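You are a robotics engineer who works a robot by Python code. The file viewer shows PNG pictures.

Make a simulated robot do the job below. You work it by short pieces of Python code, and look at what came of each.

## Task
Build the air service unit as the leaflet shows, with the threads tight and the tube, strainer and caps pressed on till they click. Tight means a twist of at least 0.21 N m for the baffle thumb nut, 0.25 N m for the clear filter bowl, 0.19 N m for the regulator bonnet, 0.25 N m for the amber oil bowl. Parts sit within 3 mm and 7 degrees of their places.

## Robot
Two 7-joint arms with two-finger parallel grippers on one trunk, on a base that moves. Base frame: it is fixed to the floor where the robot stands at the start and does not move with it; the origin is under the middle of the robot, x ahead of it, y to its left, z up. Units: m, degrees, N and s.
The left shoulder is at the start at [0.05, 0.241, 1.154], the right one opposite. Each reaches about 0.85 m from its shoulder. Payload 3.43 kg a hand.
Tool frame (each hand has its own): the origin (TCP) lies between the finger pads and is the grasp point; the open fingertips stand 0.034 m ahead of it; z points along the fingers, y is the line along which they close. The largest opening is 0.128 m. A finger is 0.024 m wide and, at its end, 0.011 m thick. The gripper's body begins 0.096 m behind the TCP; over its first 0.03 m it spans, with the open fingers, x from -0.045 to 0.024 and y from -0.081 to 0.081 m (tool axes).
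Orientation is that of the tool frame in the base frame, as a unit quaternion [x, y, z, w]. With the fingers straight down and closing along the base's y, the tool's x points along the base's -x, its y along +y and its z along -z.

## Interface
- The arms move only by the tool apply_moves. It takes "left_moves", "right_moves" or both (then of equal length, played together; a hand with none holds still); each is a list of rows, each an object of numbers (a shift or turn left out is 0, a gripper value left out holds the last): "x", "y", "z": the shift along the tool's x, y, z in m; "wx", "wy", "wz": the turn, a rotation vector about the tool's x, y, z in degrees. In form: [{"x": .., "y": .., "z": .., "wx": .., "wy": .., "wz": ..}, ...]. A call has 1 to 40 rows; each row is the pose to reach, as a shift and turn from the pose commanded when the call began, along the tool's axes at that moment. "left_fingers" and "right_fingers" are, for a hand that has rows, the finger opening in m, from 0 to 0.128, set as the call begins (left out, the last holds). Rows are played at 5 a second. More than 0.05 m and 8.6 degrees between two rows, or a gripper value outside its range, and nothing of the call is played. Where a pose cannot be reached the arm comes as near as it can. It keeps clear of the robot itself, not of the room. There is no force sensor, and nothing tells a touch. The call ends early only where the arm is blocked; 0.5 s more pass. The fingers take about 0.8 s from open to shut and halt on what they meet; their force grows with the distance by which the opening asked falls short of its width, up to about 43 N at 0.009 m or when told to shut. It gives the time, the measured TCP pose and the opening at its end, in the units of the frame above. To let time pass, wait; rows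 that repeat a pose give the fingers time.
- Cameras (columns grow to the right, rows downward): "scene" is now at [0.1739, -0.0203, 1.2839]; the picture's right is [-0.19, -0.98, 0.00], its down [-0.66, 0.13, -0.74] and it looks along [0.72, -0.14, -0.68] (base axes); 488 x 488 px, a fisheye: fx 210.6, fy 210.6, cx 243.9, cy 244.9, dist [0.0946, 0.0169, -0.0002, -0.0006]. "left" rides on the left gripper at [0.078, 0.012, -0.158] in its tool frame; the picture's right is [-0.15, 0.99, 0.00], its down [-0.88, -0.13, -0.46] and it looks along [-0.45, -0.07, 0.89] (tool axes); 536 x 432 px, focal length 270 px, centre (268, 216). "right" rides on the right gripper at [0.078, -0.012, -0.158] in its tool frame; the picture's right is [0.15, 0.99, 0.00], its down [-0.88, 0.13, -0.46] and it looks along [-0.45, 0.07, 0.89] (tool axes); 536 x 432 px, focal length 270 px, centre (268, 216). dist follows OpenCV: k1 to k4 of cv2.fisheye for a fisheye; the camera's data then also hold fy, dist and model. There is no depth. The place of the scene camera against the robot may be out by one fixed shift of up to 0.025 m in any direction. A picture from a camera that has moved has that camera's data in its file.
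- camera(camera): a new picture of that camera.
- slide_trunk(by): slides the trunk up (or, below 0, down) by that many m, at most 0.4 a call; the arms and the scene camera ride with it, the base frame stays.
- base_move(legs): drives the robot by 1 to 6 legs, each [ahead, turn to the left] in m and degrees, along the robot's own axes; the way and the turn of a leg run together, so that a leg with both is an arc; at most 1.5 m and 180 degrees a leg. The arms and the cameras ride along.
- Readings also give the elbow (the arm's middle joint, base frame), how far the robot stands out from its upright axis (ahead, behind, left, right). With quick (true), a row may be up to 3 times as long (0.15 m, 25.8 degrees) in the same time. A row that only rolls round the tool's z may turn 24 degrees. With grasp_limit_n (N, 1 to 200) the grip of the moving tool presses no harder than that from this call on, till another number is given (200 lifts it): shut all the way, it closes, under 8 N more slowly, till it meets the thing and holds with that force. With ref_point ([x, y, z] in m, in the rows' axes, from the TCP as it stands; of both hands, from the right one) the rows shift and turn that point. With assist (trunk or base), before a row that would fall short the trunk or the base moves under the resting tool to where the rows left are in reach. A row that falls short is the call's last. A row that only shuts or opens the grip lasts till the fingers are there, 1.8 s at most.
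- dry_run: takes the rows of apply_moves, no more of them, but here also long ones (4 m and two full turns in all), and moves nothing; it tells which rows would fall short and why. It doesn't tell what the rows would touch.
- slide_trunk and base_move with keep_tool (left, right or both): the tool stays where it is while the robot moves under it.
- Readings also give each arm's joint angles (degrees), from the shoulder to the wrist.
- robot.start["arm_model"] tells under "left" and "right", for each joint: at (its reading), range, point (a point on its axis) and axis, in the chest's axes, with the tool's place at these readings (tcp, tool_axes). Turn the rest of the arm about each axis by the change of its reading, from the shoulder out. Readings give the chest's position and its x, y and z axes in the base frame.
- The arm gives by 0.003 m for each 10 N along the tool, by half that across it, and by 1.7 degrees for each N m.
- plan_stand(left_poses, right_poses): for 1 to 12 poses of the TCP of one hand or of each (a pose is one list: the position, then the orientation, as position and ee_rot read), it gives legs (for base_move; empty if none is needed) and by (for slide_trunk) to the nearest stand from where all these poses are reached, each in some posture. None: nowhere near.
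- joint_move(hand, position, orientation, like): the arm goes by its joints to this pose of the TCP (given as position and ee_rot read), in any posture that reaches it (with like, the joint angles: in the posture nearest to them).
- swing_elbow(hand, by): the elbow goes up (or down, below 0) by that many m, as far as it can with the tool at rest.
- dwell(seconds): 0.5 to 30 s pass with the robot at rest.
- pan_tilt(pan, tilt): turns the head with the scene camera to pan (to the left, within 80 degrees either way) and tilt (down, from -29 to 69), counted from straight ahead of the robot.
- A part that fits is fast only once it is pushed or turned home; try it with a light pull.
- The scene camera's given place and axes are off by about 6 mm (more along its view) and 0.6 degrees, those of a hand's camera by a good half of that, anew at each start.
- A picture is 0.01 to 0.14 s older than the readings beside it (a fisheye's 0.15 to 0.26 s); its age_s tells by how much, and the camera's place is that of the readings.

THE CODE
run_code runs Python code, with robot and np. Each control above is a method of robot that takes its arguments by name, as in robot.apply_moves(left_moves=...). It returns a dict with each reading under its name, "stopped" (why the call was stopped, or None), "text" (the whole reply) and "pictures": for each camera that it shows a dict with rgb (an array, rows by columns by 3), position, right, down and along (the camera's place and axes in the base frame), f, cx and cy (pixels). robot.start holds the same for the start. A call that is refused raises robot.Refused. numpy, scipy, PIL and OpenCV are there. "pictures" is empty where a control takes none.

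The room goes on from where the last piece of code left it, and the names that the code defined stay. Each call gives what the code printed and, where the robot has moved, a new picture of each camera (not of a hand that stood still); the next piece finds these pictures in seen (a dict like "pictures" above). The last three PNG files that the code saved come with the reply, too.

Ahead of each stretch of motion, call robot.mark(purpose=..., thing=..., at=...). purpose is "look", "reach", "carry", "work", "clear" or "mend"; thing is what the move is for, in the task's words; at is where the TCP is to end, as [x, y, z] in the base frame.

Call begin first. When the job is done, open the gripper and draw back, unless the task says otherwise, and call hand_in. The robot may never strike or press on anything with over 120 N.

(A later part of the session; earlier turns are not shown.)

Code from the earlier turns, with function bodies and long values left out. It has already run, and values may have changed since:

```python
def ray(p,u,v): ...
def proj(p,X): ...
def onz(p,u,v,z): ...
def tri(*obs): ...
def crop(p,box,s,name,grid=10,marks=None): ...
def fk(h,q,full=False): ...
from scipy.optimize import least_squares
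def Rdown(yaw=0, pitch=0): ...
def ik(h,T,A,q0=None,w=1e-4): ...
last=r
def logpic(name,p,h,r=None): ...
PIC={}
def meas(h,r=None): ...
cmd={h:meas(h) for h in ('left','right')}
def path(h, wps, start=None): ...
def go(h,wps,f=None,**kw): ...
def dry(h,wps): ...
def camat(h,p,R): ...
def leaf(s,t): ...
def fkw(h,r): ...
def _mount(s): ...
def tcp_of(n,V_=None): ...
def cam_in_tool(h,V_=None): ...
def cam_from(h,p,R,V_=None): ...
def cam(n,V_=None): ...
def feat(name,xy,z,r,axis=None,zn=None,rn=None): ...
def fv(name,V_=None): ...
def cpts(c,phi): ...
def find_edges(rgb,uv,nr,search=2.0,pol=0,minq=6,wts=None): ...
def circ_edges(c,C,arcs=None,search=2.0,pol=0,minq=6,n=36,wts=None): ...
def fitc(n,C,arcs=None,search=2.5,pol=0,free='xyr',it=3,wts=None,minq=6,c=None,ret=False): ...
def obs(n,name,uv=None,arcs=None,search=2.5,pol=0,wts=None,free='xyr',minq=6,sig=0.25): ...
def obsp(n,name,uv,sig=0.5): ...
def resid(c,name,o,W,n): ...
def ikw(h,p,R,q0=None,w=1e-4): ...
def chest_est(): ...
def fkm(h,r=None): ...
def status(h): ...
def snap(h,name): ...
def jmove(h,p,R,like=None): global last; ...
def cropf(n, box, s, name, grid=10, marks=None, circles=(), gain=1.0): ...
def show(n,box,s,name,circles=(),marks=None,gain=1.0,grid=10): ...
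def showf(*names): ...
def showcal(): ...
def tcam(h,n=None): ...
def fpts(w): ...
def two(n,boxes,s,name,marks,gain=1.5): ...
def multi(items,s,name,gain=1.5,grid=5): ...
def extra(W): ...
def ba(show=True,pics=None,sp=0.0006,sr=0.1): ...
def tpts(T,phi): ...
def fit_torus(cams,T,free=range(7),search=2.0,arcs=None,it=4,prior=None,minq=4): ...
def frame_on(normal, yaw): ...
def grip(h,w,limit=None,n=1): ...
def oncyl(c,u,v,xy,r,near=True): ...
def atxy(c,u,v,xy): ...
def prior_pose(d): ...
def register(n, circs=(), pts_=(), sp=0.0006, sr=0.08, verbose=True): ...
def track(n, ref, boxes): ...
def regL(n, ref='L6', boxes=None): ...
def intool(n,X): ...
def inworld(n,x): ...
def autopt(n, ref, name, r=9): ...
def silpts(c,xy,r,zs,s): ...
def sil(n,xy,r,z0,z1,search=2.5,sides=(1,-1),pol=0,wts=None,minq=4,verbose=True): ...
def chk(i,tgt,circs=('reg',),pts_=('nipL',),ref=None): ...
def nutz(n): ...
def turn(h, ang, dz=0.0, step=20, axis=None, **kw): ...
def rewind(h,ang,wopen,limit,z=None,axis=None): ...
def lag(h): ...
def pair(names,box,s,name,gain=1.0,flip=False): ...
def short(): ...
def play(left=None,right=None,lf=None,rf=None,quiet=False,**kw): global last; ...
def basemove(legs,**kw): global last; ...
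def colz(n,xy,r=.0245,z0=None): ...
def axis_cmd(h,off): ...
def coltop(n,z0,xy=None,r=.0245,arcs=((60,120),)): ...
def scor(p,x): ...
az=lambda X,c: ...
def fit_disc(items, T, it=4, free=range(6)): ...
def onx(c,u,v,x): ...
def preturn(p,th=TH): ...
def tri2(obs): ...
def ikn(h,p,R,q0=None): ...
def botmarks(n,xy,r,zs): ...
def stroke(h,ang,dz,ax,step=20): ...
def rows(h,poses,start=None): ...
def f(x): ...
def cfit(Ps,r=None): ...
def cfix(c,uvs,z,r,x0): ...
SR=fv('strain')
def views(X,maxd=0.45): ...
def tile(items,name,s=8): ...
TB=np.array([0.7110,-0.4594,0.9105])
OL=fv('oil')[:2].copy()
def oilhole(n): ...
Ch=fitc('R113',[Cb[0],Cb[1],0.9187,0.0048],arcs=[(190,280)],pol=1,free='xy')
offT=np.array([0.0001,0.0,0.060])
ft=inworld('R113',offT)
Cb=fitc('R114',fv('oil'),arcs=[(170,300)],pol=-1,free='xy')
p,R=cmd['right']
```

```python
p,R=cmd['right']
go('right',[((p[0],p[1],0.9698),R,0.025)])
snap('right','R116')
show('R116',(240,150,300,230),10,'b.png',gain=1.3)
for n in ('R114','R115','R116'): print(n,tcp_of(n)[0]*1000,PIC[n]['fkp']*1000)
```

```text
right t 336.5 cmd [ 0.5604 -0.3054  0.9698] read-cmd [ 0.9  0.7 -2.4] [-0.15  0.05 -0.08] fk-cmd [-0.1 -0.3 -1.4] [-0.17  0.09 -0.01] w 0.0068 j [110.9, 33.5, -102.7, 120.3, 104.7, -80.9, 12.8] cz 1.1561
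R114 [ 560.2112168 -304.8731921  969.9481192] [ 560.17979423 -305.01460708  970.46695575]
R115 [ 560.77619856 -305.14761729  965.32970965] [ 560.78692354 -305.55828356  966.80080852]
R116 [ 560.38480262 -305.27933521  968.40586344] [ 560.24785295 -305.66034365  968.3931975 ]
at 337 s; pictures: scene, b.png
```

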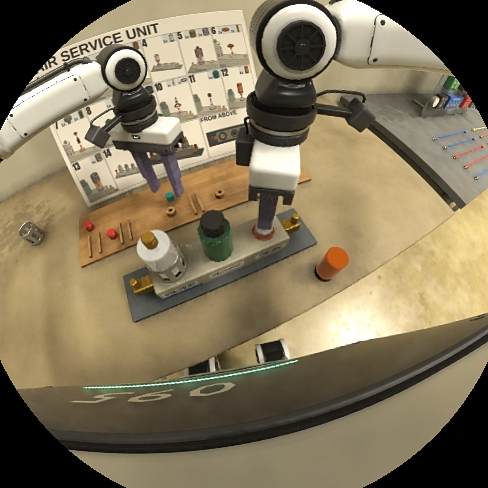

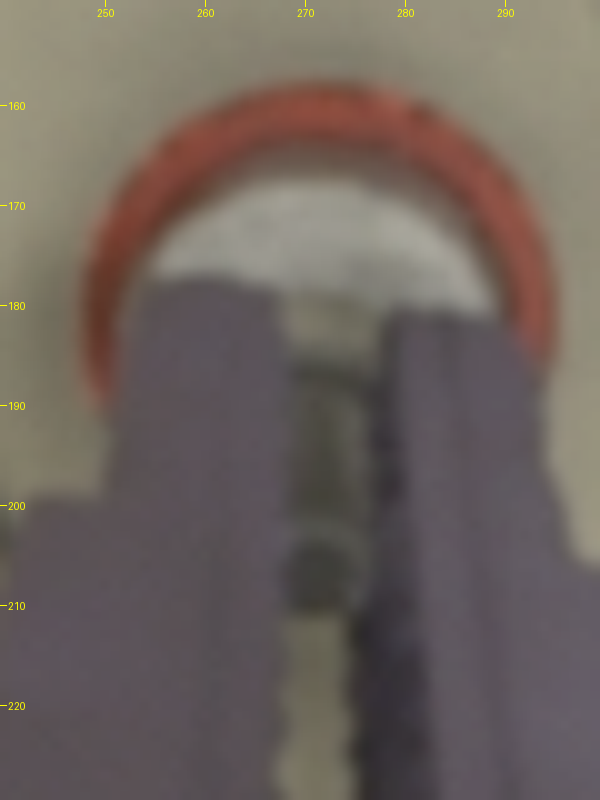

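```python
ab=[0.443,-0.381,0.893]
print(views(ab,0.4))
tile([('L109',ab,55,dict(gain=1.3)),('L112',ab,55,dict(gain=1.3)),('L100',ab,45,dict(gain=1.3))],'a.png')
```

```text
[('L94', 0.344, 43, 71, (84, 247)), ('L95', 0.346, 43, 70, (87, 250)), ('L99', 0.384, 50, 72, (102, 203)), ('L100', 0.37, 49, 72, (94, 210)), ('L101', 0.367, 48, 72, (92, 211)), ('L102', 0.369, 49, 73, (93, 211)), ('L109', 0.275, 55, 64, (105, 166)), ('L110', 0.272, 54, 64, (99, 167)), ('L111', 0.262, 53, 64, (92, 173)), ('L112', 0.262, 53, 64, (91, 173)), ('R113', 0.267, 71, 3, (362, 18)), ('R114', 0.252, 70, 3, (369, 14)), ('R115', 0.248, 70, 2, (373, 12)), ('R116', 0.251, 70, 2, (370, 14))]
at 337 s; pictures: _t.png, a.png
```

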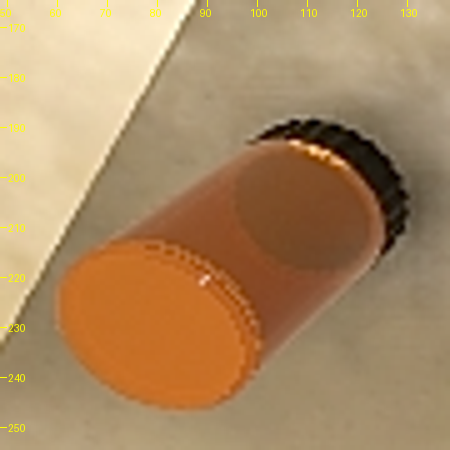

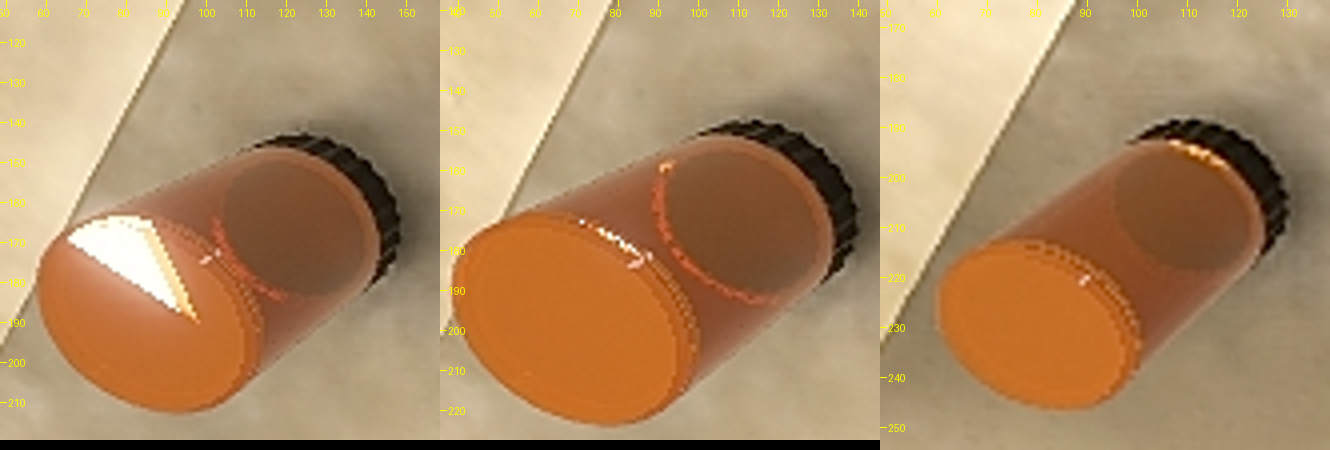

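```python
Cb=fitc('L112',[0.443,-0.381,0.853,0.021],arcs=[(-10,140)],pol=1,free='xyr',search=5);print(Cb*1000)
best=[]
for z in np.arange(0.915,0.945,0.002):
    Ct=fitc('L112',[Cb[0],Cb[1],z,0.019],arcs=[(170,320)],wts=(-1,0.5,1),free='xyr',search=5);best.append((round(float(np.linalg.norm(Ct[:2]-Cb[:2]))*1000,2),(Ct*1000).round(1)))
for b in best: print(b)
show('L112',(30,135,150,235),7,'a.png',circles=[Cb],gain=1.2)
for yaw in (140,200,228):
    print(yaw,ikn('right',(0.443,-0.381,0.93),Rdown(yaw),[110,40,-100,135,105,-80,-60-(yaw-140)])[0].round(0),ikn('right',(OL[0],OL[1],0.99),Rdown(yaw),[110,33,-100,120,105,-80,-70-(yaw-140)])[0].round(0))
```

```text
[ 443.88956544 -357.91234474  853.           -1.95147807]
(16.96, array([ 460.5, -361.2,  915. ,   32.9]))
(7.07, array([ 446.8, -351.5,  917. ,   21.2]))
(6.86, array([ 443.9, -351.1,  919. ,   24.4]))
(58.16, array([ 427.2, -413.6,  921. ,  -29.4]))
(26.28, array([ 462.5, -376.5,  923. ,   19. ]))
(24.66, array([ 461.9, -374.8,  925. ,   18.3]))
(0.65, array([ 444.3, -357.4,  927. ,   18.3]))
(1.64, array([ 444.9, -356.7,  929. ,   17.4]))
(0.0, array([ 443.9, -357.9,  931. ,   19. ]))
(0.0, array([ 443.9, -357.9,  933. ,   19. ]))
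(0.0, array([ 443.9, -357.9,  935. ,   19. ]))
(1.12, array([ 443.3, -358.9,  937. ,   20.1]))
(0.52, array([ 444.1, -357.5,  939. ,   18.5]))
(1.5, array([ 444.6, -356.6,  941. ,   17.5]))
(0.6, array([ 443.7, -358.5,  943. ,   19.6]))
140 [ 91.  60. -89. 143.  95. -92. -73.] [ 112.   34. -100.  119.  107.  -84.  -73.]
200 [  91.   60.  -89.  143.   95.  -92. -133.] [ 112.   34. -100.  119.  107.  -84. -133.]
228 [  91.   60.  -88.  143.   95.  -92. -161.] [ 112.   34. -100.  119.  107.  -84. -161.]
at 337 s; pictures: a.png
```

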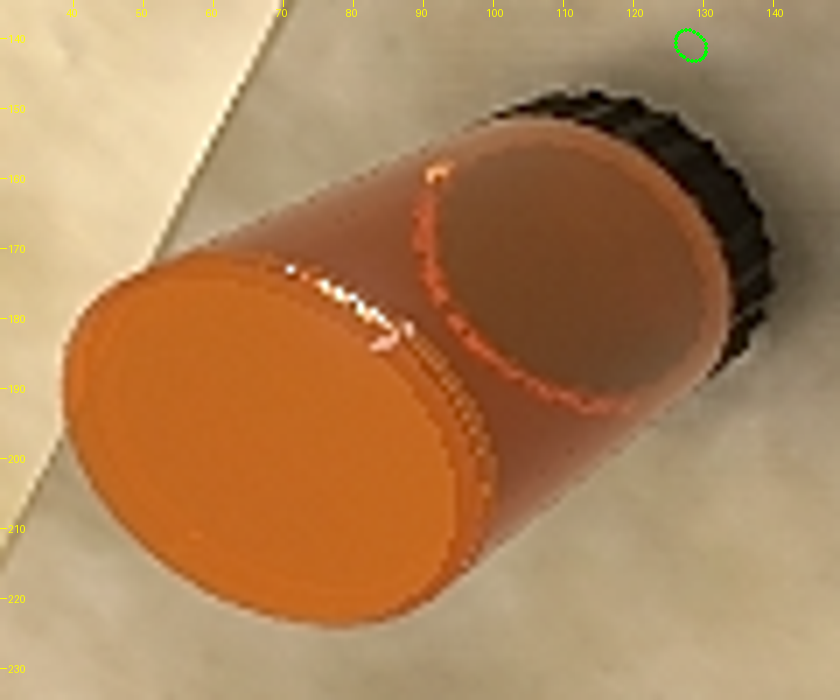

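```python
c=cam('L112')
tv=[(38.6,190),(41.5,200.5),(50,212),(60,219.5),(77,224),(88,221.5),(41,180),(48,174)]
bv=[(104,149),(115,147.2),(126,150.5),(135,159),(140,172),(138.5,181),(133,187)]
def f(x):
    a=np.array([onz(c,u,v,x[3]) for u,v in tv]);b=np.array([onz(c,u,v,0.853) for u,v in bv])
    return np.r_[np.linalg.norm(a[:,:2]-x[:2],axis=1)-x[2],np.linalg.norm(b[:,:2]-x[:2],axis=1)-x[4]]*1000
s=least_squares(f,[0.443,-0.381,0.019,0.93,0.021]);print(s.x*1000,s.fun.round(2));AB=s.x
tile([('L112',ab,60,dict(circles=[[AB[0],AB[1],AB[3],AB[2]],[AB[0],AB[1],0.853,AB[4]]])),('L100',ab,45,dict(circles=[[AB[0],AB[1],AB[3],AB[2]],[AB[0],AB[1],0.853,AB[4]]])),('R113',[AB[0],AB[1],0.88],45,dict(circles=[[AB[0],AB[1],AB[3],AB[2]],[AB[0],AB[1],0.853,AB[4]]]))],'a.png')
for z in (0.93,0.96,1.0):
    q,e,ea=ikn('right',(AB[0],AB[1],z),Rdown(228),[110,40,-100,135,105,-80,-160]);print(z,q.round(0),e,ea)
print(last['chest position'])
```

```text
[ 448.13695322 -388.20235454   20.22684586  924.55378745   20.74001584] [-0.09 -0.24 -0.12  0.3   0.22 -0.14  0.06 -0.   -0.06  0.02  0.4  -0.1
 -0.3  -0.06  0.09]
0.93 [  96.   62.  -94.  143.   94.  -89. -163.] 0.004237562119104688 1.4293633032437851
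0.96 [ 104.   62.  -94.  143.  102.  -90. -163.] 0.002880478453370382 0.9558886297789394
1.0 [ 117.   62.  -98.  142.  111.  -90. -164.] 8.544876266745319e-07 0.00018878811054525365
[0.2489, -0.1097, 1.1561]
at 337 s; pictures: _t.png, a.png
```

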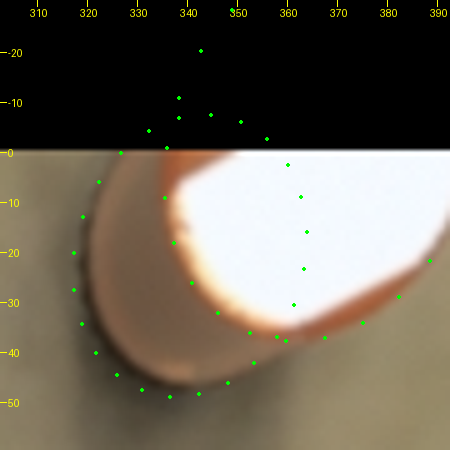

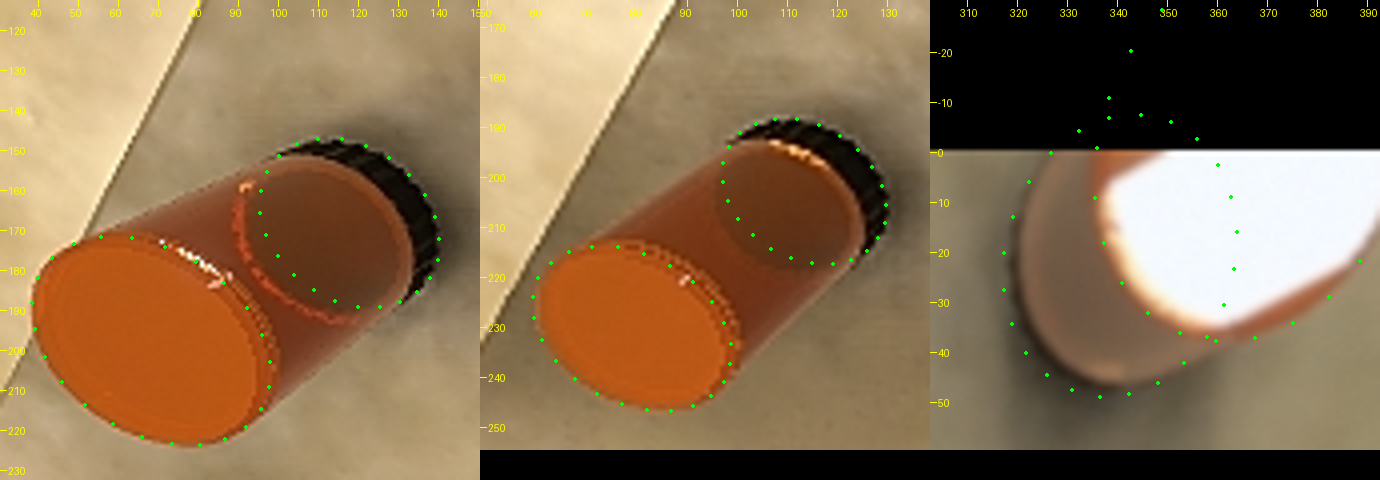

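```python
Cs=fitc('L113',[SR[0],SR[1],SR[2],0.0085],arcs=[(-150,60)],wts=(1,-0.5,-0.5),free='xy');print(Cs*1000)
os_=intool('L113',onz(cam('L113'),266.0,190.0,SR[2]));print(os_*1000)
pl,Rl=cmd['left'];pr,Rr=cmd['right']
tl=pl+Rl.apply([os_[0],os_[1],0])*0.8;tl[2]=0.8965
robot.mark(purpose='reach',thing='teal strainer',at=tl.tolist())
play(left=path('left',[(tl,Rl,0.04)]),right=[(np.r_[pr[:2],0.9672],Rr)],lf=0.032,rf=0.056,grasp_limit_n=200)
snap('left','L117');snap('right','R117')
show('L117',(235,165,295,225),10,'a.png',circles=['strain'],gain=1.3)
show('R117',(240,150,300,230),10,'b.png',gain=1.3,circles=['oil',[OL[0],OL[1],0.9572,0.004],[OL[0],OL[1],0.9314,0.0075]])
print(tcp_of('L117')[0]*1000)
```

```text
[ 763.34518759 -169.92796926  875.16146581    8.5       ]
[-0.11884899  1.62541783 47.51669717]
left t 337.9 cmd [ 0.7644 -0.1686  0.8965] read-cmd [ 0.7 -2.1  0.8] [-0.04 -0.11 -0.06] fk-cmd [-0.  -1.  -0.5] [-0.04 -0.13 -0.01] w 0.0316 j [88.1, 20.8, -91.6, 80.8, 88.5, -87.4, 33.4] cz 1.1566
right t 337.9 cmd [ 0.5604 -0.3054  0.9672] read-cmd [-1.2  0.4  1.2] [-0.2  -0.11 -0.08] fk-cmd [-0.9  0.4 -0.8] [-0.16 -0.12  0.03] w 0.056 j [110.7, 33.5, -102.8, 120.7, 104.2, -80.6, 13.2] cz 1.1566
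[ 764.4834651  -169.84637445  897.15170719]
at 338 s; pictures: scene, right, left, a.png, b.png
```

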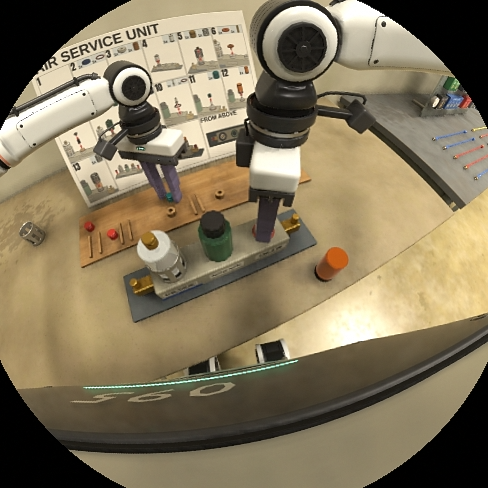

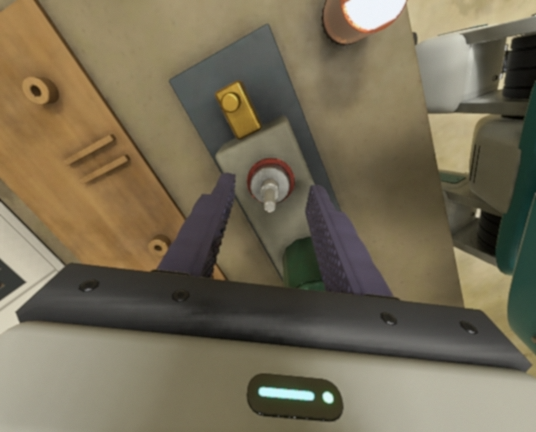

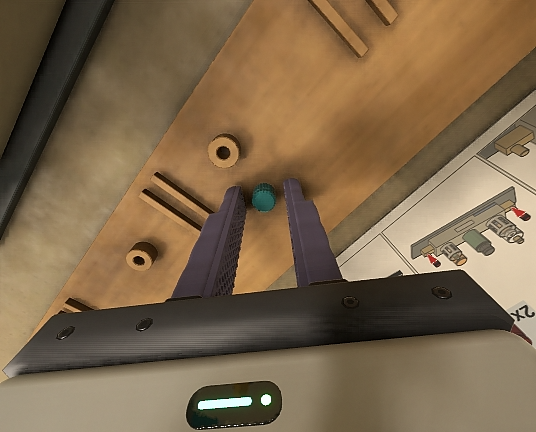

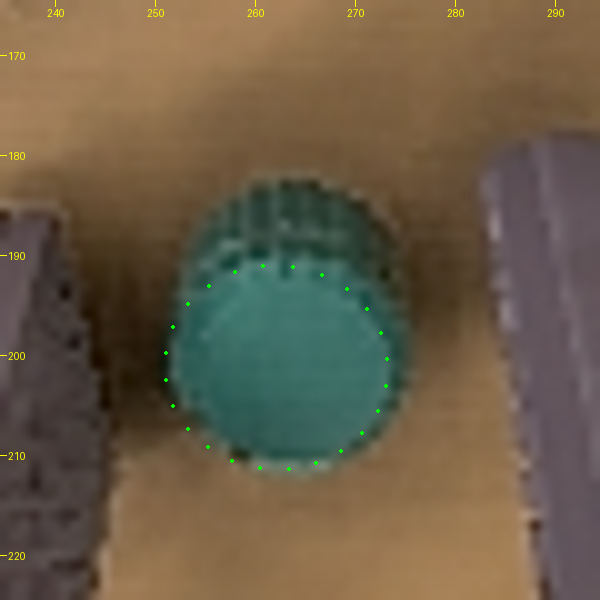

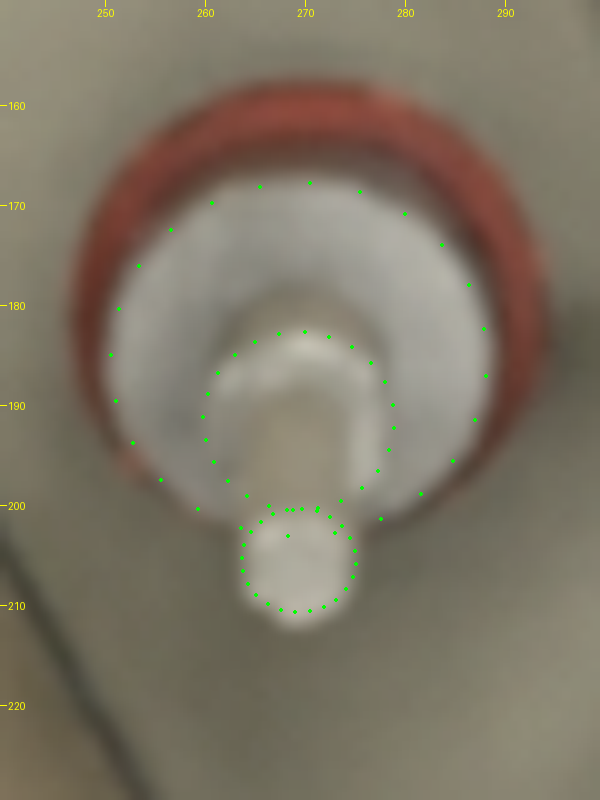

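```python
pl,Rl=cmd['left'];pr,Rr=cmd['right']
wr=[((pr[0],pr[1],1.005),Rr,0.12),((0.55,-0.40,1.02),Rdown(95),0.2,42),((0.505,-0.52,1.02),Rdown(165),0.2,42)]
dry('right',wr)
b=path('right',wr);print(len(b))
a=[(pl,Rl)]*7+path('left',[((pl[0],pl[1],0.92),Rl,0.08),((0.745,-0.20,0.985),Rdown(-55),0.15)])
robot.mark(purpose='reach',thing='teal strainer',at=pl.tolist())
play(left=a[:7],right=b[:7],lf=0.0,grasp_limit_n=30)
print(last['left_width']);assert 0.014<last['left_width']<0.020
snap('left','L118');hs=tcp_of('L118')[0][2]-0.858;print('strainer bottom below tcp',hs)
robot.mark(purpose='carry',thing='teal strainer',at=[OL[0],OL[1],1.0])
play(left=a[7:],right=b[7:])
snap('left','L119')
show('L118',(235,165,295,225),10,'a.png',gain=1.3);show('L119',(235,165,295,225),10,'b.png',gain=1.3)
```

```text
every row is in reach
17
left t 339.8 cmd [ 0.7644 -0.1686  0.8965] read-cmd [ 0.6 -2.   0.7] [-0.08 -0.21 -0.06] fk-cmd [-0.4 -1.5  0. ] [-0.17 -0.04 -0.1 ] w 0.017 j [88.1, 20.8, -91.5, 80.8, 88.6, -87.4, 33.3] cz 1.1562
right t 339.8 cmd [ 0.5508 -0.3912  1.0185] read-cmd [-0.5  0.5  0.9] [ 0.16 -0.16 -0.27] fk-cmd [0.8 0.5 0.5] [ 0.09 -0.27 -0.21] w 0.056 j [112.6, 49.6, -96.2, 120.4, 108.0, -92.0, -36.7] cz 1.1562
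0.017
strainer bottom below tcp 0.03924201612132616
left t 342.3 cmd [ 0.745 -0.2    0.985] read-cmd [-0.7  0.   3.7] [-0.15  0.21  0.08] fk-cmd [-0.1 -0.   3.3] [-0.18  0.14  0.12] w 0.017 j [96.2, 15.8, -86.9, 78.6, 95.1, -95.7, 24.2] cz 1.1581
right t 342.3 cmd [ 0.505 -0.52   1.02 ] read-cmd [-0.2  2.   0.4] [-0.08  0.24 -0.17] fk-cmd [-1.7  1.2  0.1] [-0.09  0.24 -0.13] w 0.056 j [110.6, 73.3, -93.4, 121.1, 103.7, -101.1, -131.8] cz 1.1581
at 342 s; pictures: scene, right, left, a.png, b.png
```

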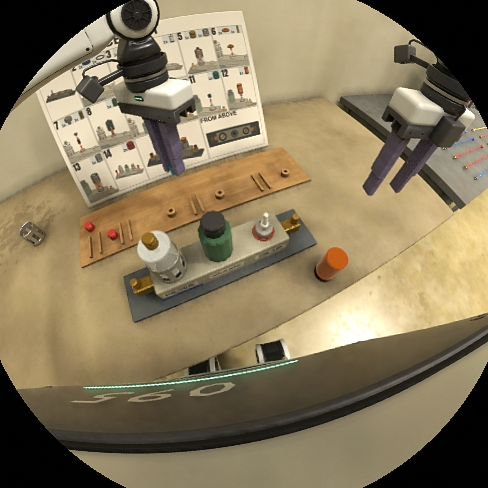

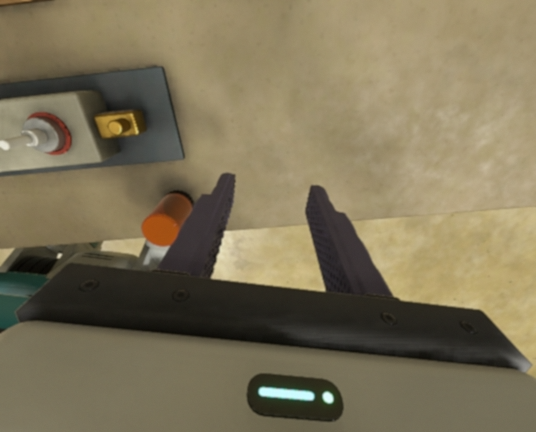

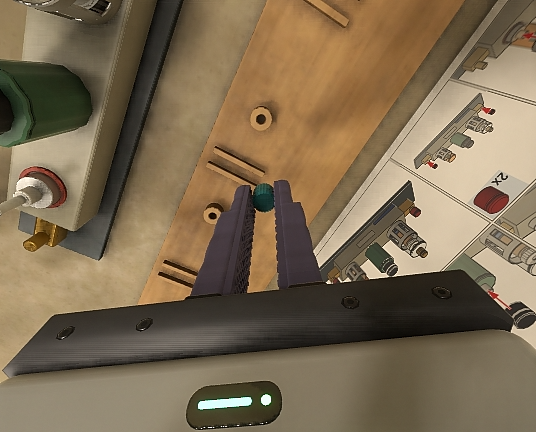

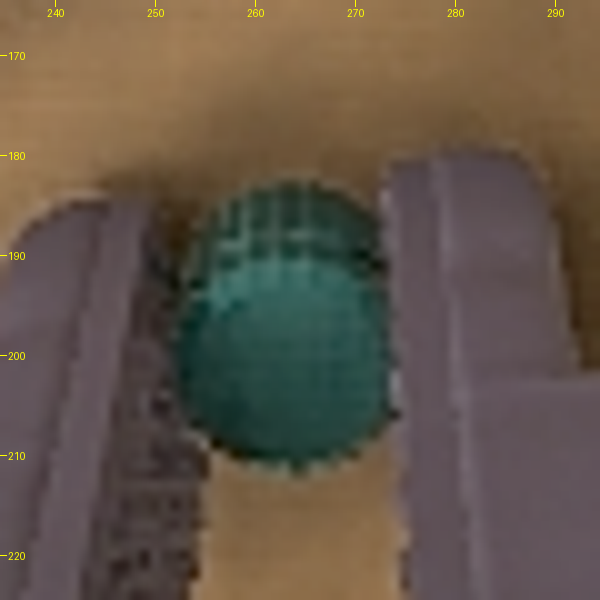

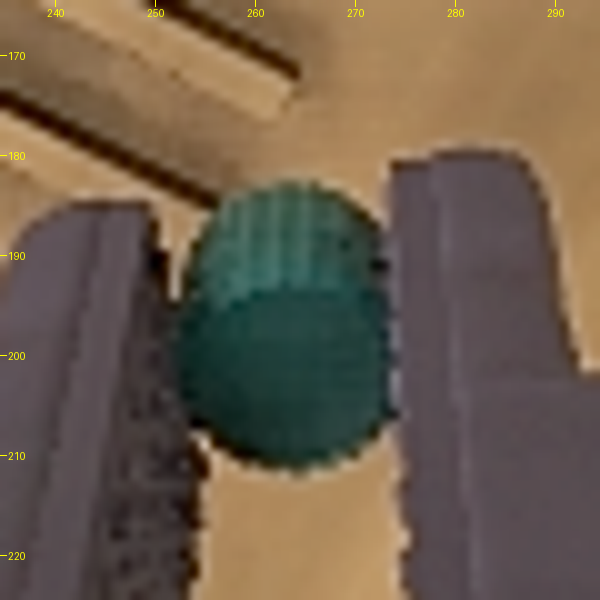

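```python
snap('right','R119')
print(tri2([(cam('R119'),(2.5,146)),(cam('R117'),(269.3,206.2))]))
basemove([[-0.035,0.0]])
print(cmd['left'][0],cmd['right'][0])
offS=intool('L119',onz(cam('L119'),263.4,200.8,tcp_of('L119')[0][2]-0.0221));print(offS*1000)
RS=Rdown(-75)
zh=0.959+hs+0.005
tg=np.r_[OL-RS.apply(offS*[1,1,0])[:2],zh];print(tg)
wl=[((0.65,-0.285,1.02),Rdown(-68),0.2),((0.575,-0.305,1.015),RS,0.16),(tg,RS,0.06)]
dry('left',wl)
go('left',wl)
snap('left','L120');snap('right','R120')
show('L120',(230,145,300,225),9,'a.png',gain=1.3,circles=['oil',[OL[0],OL[1],0.9314,0.0075]])
```

```text
(array([ 0.56003928, -0.30651737,  0.96072975]), [array([0.08, 0.05]), array([-0.04,  0.07])])
clock: 343.4
left_position: [0.7102, -0.1883, 0.9877]
left_ee_rot: [0.46, 0.888, -0.001, 0.0]
left_width: 0.017
left_joint angles: [96.2, 15.7, -86.9, 78.6, 95.1, -95.8, 24.2]
left_elbow: [0.634, 0.0968, 1.1915]
right_position: [0.4696, -0.5077, 1.0205]
right_ee_rot: [0.991, -0.131, -0.001, 0.001]
right_width: 0.056
right_joint angles: [110.6, 73.3, -93.3, 121.1, 103.7, -101.1, -131.8]
right_elbow: [0.2143, -0.6533, 1.1959]
trunk travel left (down, up): [-0.329, 0.072]
robot x, y, heading: [0.2137, -0.0964, -16.0]
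stands out: [0.563, 0.28, 0.368, 0.595]
chest position: [0.2119, -0.0984, 1.1568]
chest axes: [[0.9624, -0.2715, 0.0004], [0.2715, 0.9624, 0.0], [-0.0004, 0.0001, 1.0]]
head pan, tilt: [-11.1, 62.0]
[ 0.70970152 -0.18868264  0.98744795] [ 0.46934837 -0.50781602  1.01995707]
[ 1.55771553  0.11220959 22.0986028 ]
[ 0.56077255 -0.30699872  1.00324202]
every row is in reach
left t 345.5 cmd [ 0.5608 -0.307   1.0032] read-cmd [ 1.9 -0.1  1. ] [0.05 0.25 0.27] fk-cmd [1.8 0.1 0.9] [0.04 0.12 0.25] w 0.017 j [98.5, -5.9, -83.9, 79.0, 97.5, -96.7, 26.8] cz 1.1552
at 346 s; pictures: scene, right, left, a.png
```

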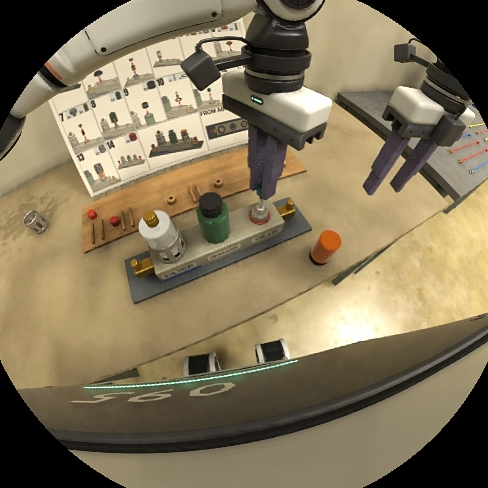

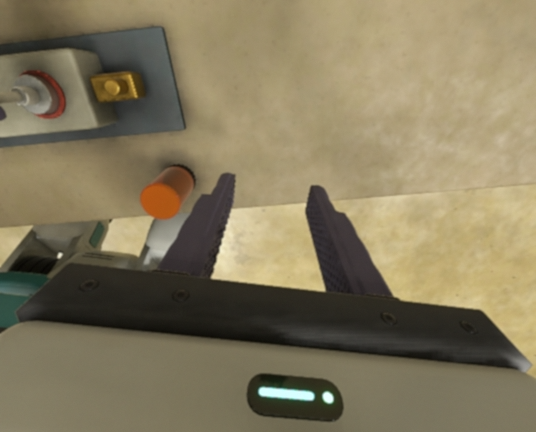

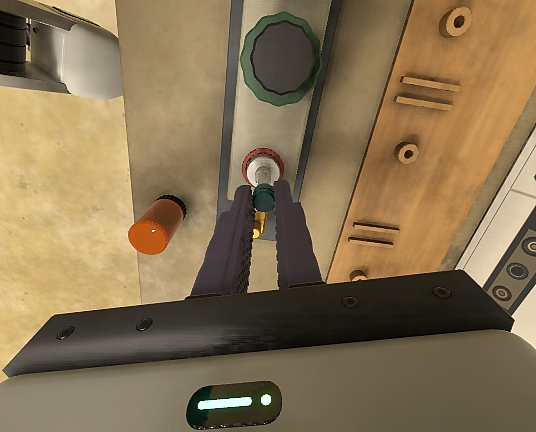

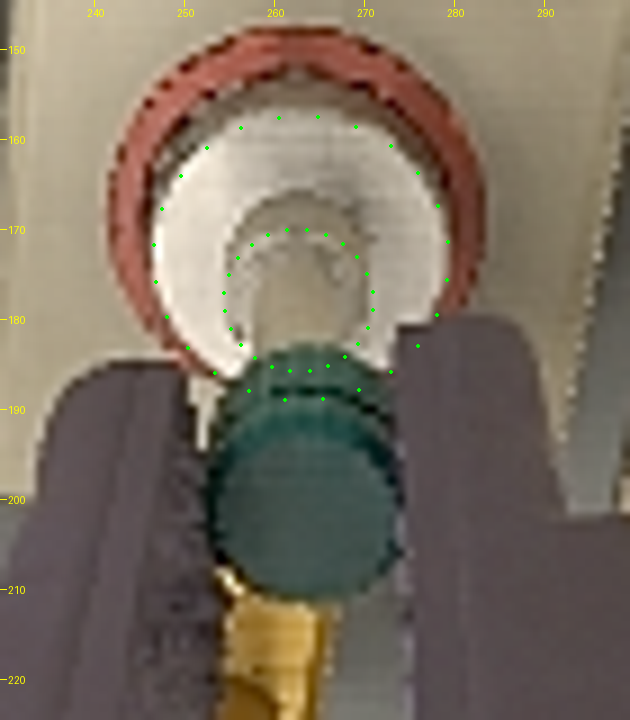

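```python
Cb=fitc('L120',fv('oil'),arcs=[(0,200)],pol=-1,free='xy');print('boss',Cb*1000)
c=cam('L120');pz=tcp_of('L120')[0][2]
offSb=np.array([offS[0],offS[1],hs]);sb=inworld('L120',offSb);print('strainer bottom',sb*1000,(Cb[:2]-sb[:2])*1000)
show('L120',(240,150,290,220),12,'a.png',gain=1.3,circles=[Cb,np.r_[sb,0.0087],np.r_[inworld('L120',offS),0.008]])
register('R119',['oil']);register('L119',[('oil',dict(arcs=[(-60,90)]))]);register('R117',['oil'])
tt=[OL[0],OL[1],0.945]
tile([('R119',tt,24,dict(circles=[[OL[0],OL[1],0.9572,0.004],[OL[0],OL[1],0.9314,0.0075]])),('L119',tt,24,dict(circles=[[OL[0],OL[1],0.9572,0.004],[OL[0],OL[1],0.9314,0.0075]])),('R117',tt,24,dict(circles=[[OL[0],OL[1],0.9572,0.004],[OL[0],OL[1],0.9314,0.0075]]))],'b.png')
```

```text
boss [ 560.2361773  -304.83638061  918.75246171   15.52817817]
strainer bottom [ 562.01975719 -305.54300428  965.04707242] [-1.78357989  0.70662367]
R119 reg [-0.29  0.6   0.32] [0.03 0.   0.03] [('oil', 25, 0.25)]
L119 reg [ 0.05 -0.25  0.18] [-0.01  0.01  0.01] [('oil', 16, 0.37)]
R117 reg [ 0.18  0.35 -0.51] [ 0. -0.  0.] [('oil', 32, 0.28)]
at 346 s; pictures: a.png, _t.png, b.png
```

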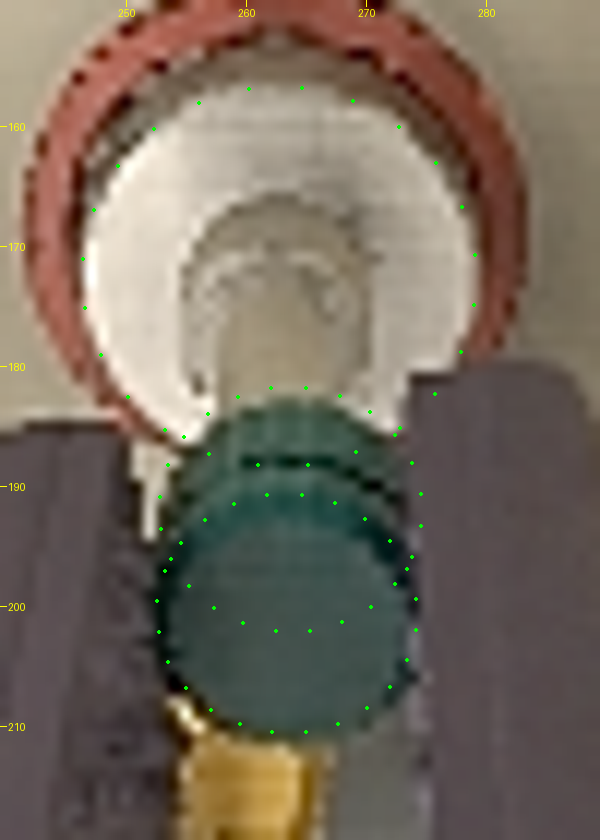

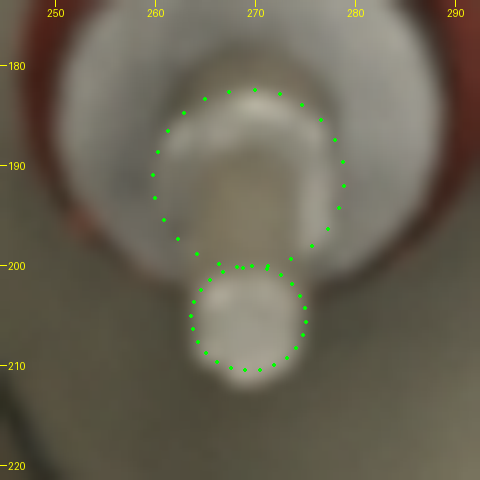

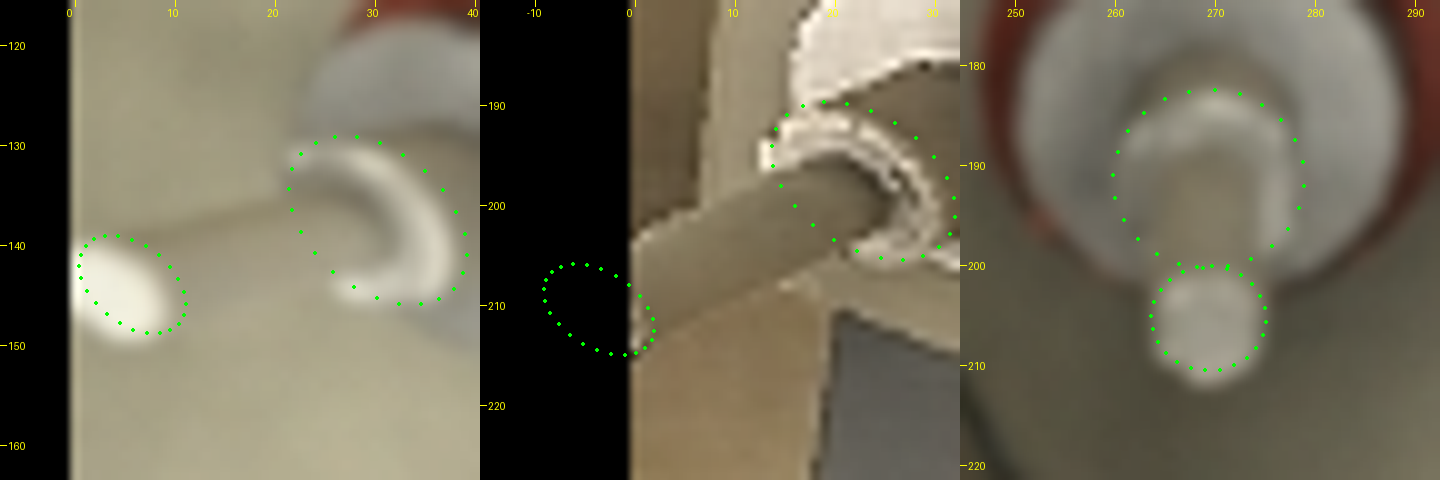

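```python
p,R=cmd['left'];d=(Cb[:2]-sb[:2])*0.85
go('left',[(np.r_[p[:2]+d,p[2]-0.004],R,0.015)])
snap('left','L121')
Cb=fitc('L121',fv('oil'),arcs=[(0,200)],pol=-1,free='xy');sb=inworld('L121',offSb);print('strainer bottom',sb*1000,(Cb[:2]-sb[:2])*1000)
```

```text
left t 346.2 cmd [ 0.5593 -0.3064  0.9992] read-cmd [0.8 0.4 2.3] [0.05 0.25 0.37] fk-cmd [0.7 0.9 1. ] [0.07 0.19 0.22] w 0.017 j [98.1, -5.7, -84.1, 79.9, 97.3, -96.4, 27.4] cz 1.1552
strainer bottom [ 559.26125211 -304.32165311  961.48090524] [0.53010113 0.24359974]
at 346 s; pictures: scene, left
```

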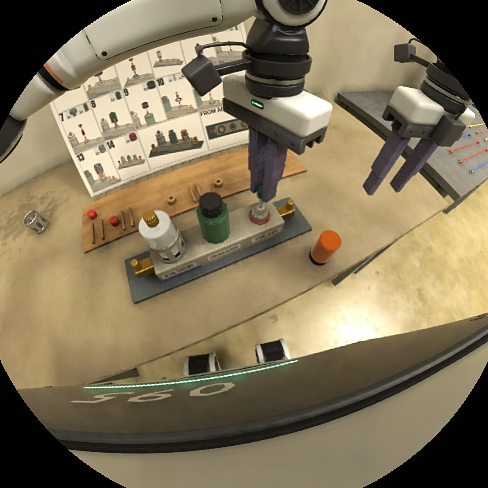

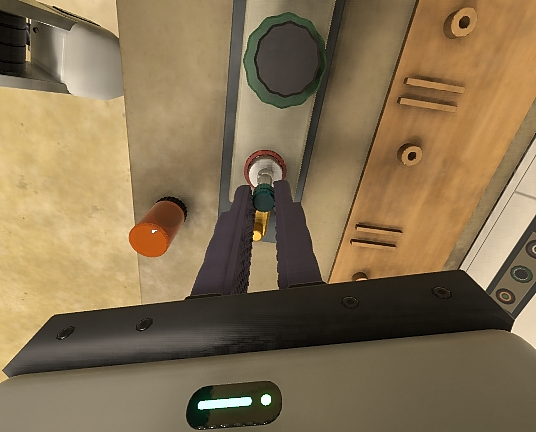

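```python
p,R=cmd['left'];t=p+[0.0004,0.0002,0]
robot.mark(purpose='work',thing='teal strainer',at=[t[0],t[1],0.986])
go('left',[(np.r_[t[:2],0.998],R,0.006),(np.r_[t[:2],0.9885],R,0.014)])
snap('left','L122');snap('right','R122')
show('L122',(240,150,290,220),12,'a.png',gain=1.3)
show('R122',(0,60,70,130),8,'b.png',gain=1.3)
```

```text
left t 347.6 cmd [ 0.5597 -0.3062  0.9885] read-cmd [ 0.  -0.6  1. ] [0.05 0.25 0.27] fk-cmd [1.1 0.4 0.8] [0.05 0.24 0.32] w 0.017 j [97.0, -5.6, -84.9, 80.2, 96.4, -95.5, 27.5] cz 1.1552
at 348 s; pictures: scene, left, a.png, b.png
```

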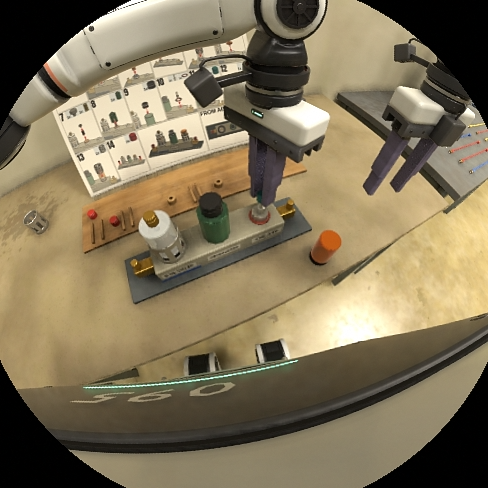

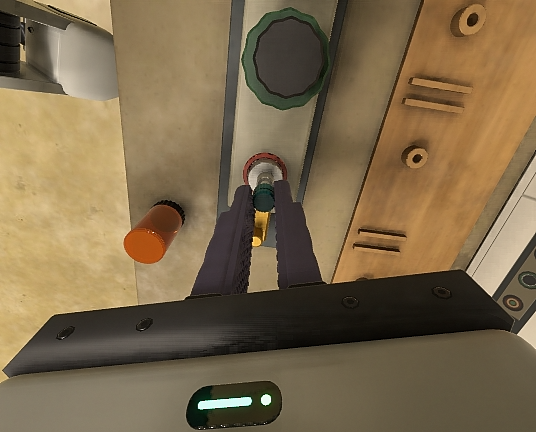

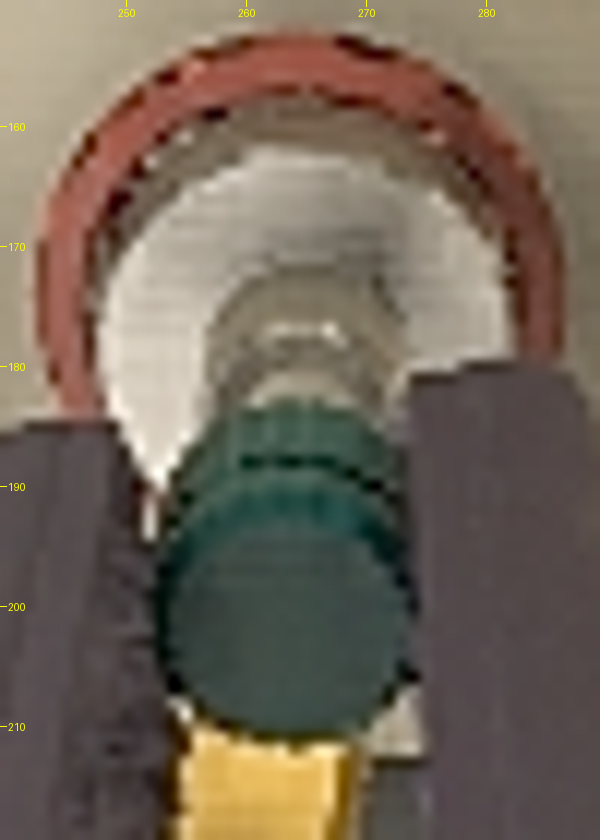

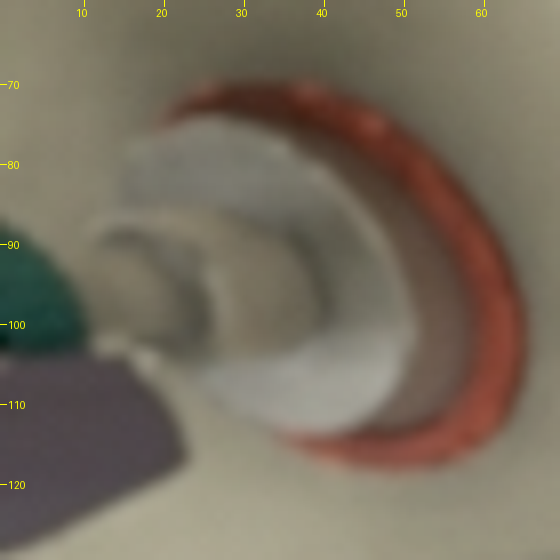

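```python
p,R=cmd['left']
go('left',[(np.r_[p[:2],0.9798],R,0.012)],f=0.0,grasp_limit_n=40)
snap('left','L123');snap('right','R123')
show('L123',(240,150,290,220),12,'a.png',gain=1.3)
show('R123',(0,60,70,130),8,'b.png',gain=1.3)
```

```text
left t 349.0 cmd [ 0.5597 -0.3062  0.9798] read-cmd [0.4 0.9 6.9] [0.05 0.25 0.37] fk-cmd [ 1.2 -0.   7.1] [-0.01  0.33  0.17] w 0.0165 j [96.5, -5.6, -85.0, 80.2, 96.0, -95.3, 27.3] cz 1.1562
at 349 s; pictures: scene, a.png, b.png
```

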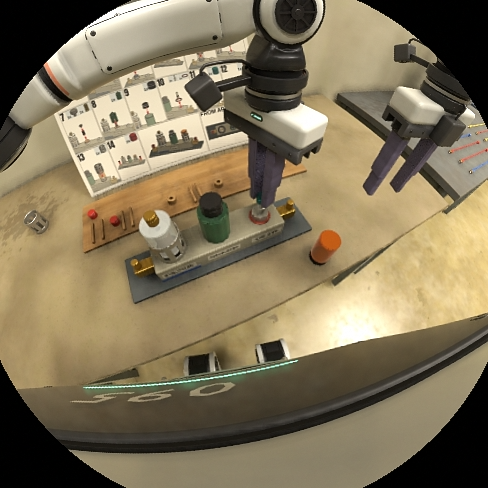

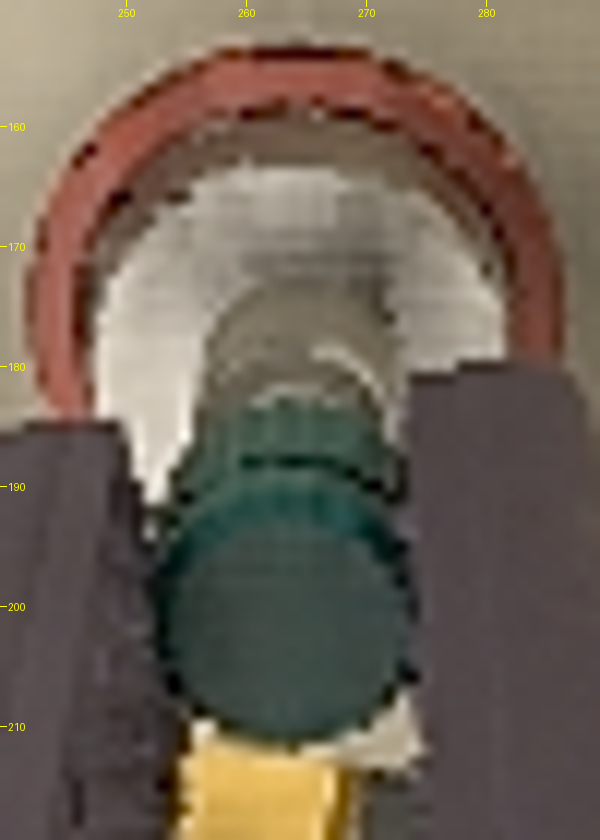

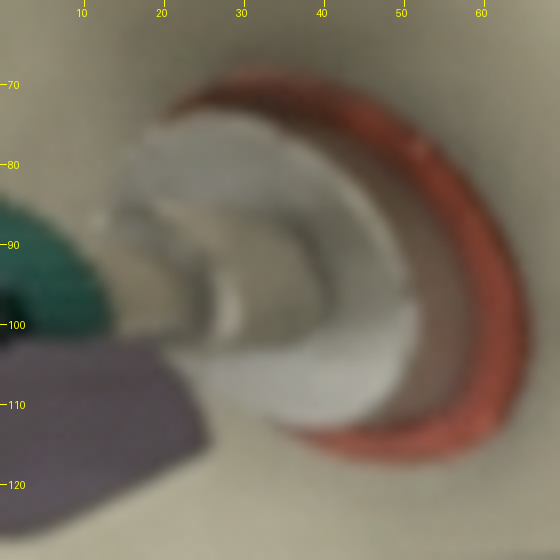

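```python
p,R=cmd['left']
go('left',[(np.r_[p[:2],0.9887],R,0.025)])
snap('left','L124');snap('right','R124')
show('L124',(240,150,290,220),12,'a.png',gain=1.3)
show('R124',(0,60,70,130),8,'b.png',gain=1.3)
```

```text
left t 349.6 cmd [ 0.5597 -0.3062  0.9887] read-cmd [ 0.4  0.7 -2. ] [0.3  0.2  0.27] fk-cmd [ 1.7  0.7 -0.5] [0.23 0.14 0.33] w 0.0165 j [96.9, -5.6, -85.8, 80.3, 96.4, -94.8, 27.5] cz 1.1595
at 350 s; pictures: scene, a.png, b.png
```

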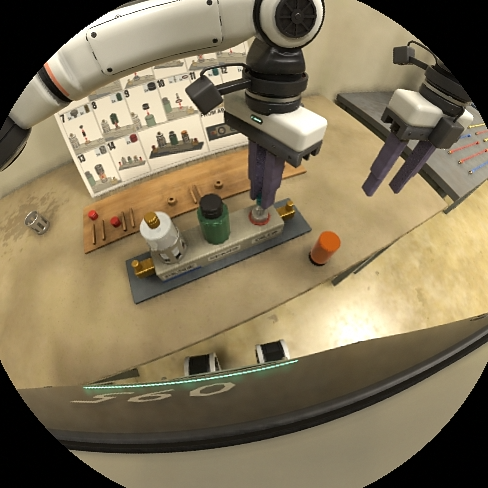

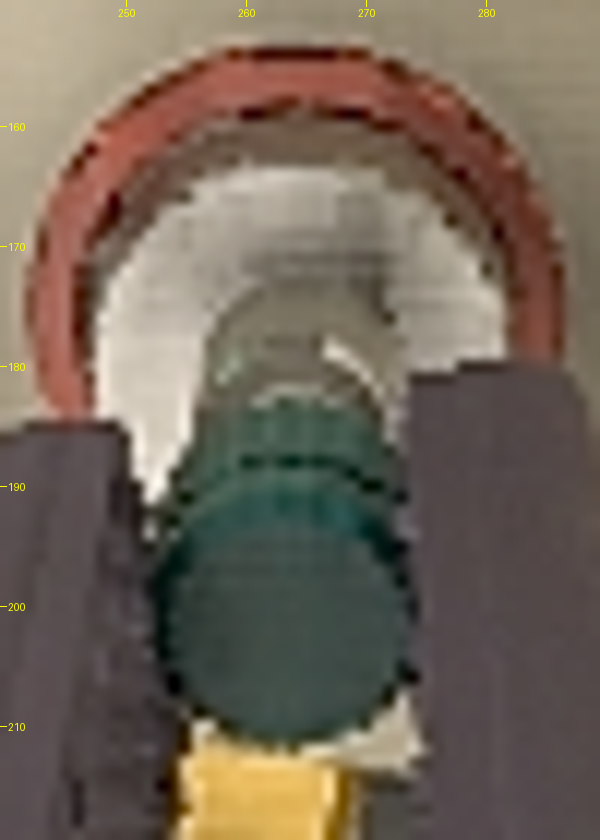

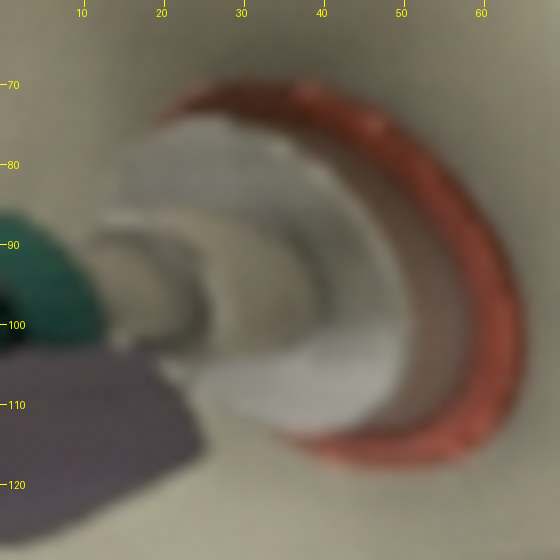

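```python
g=[0.842,0.217,0.88];print([v for v in views(g,0.4)])
tile([('L85',g,50,dict(gain=1.6)),('L86',g,60,dict(gain=1.6))],'a.png')
show('L85',(45,50,145,130),10,'b.png',gain=1.6)
```

```text
[('L46', 0.308, 51, 153, (363, 251)), ('L85', 0.325, 59, 113, (93, 84))]
at 350 s; pictures: _t.png, a.png, b.png
```

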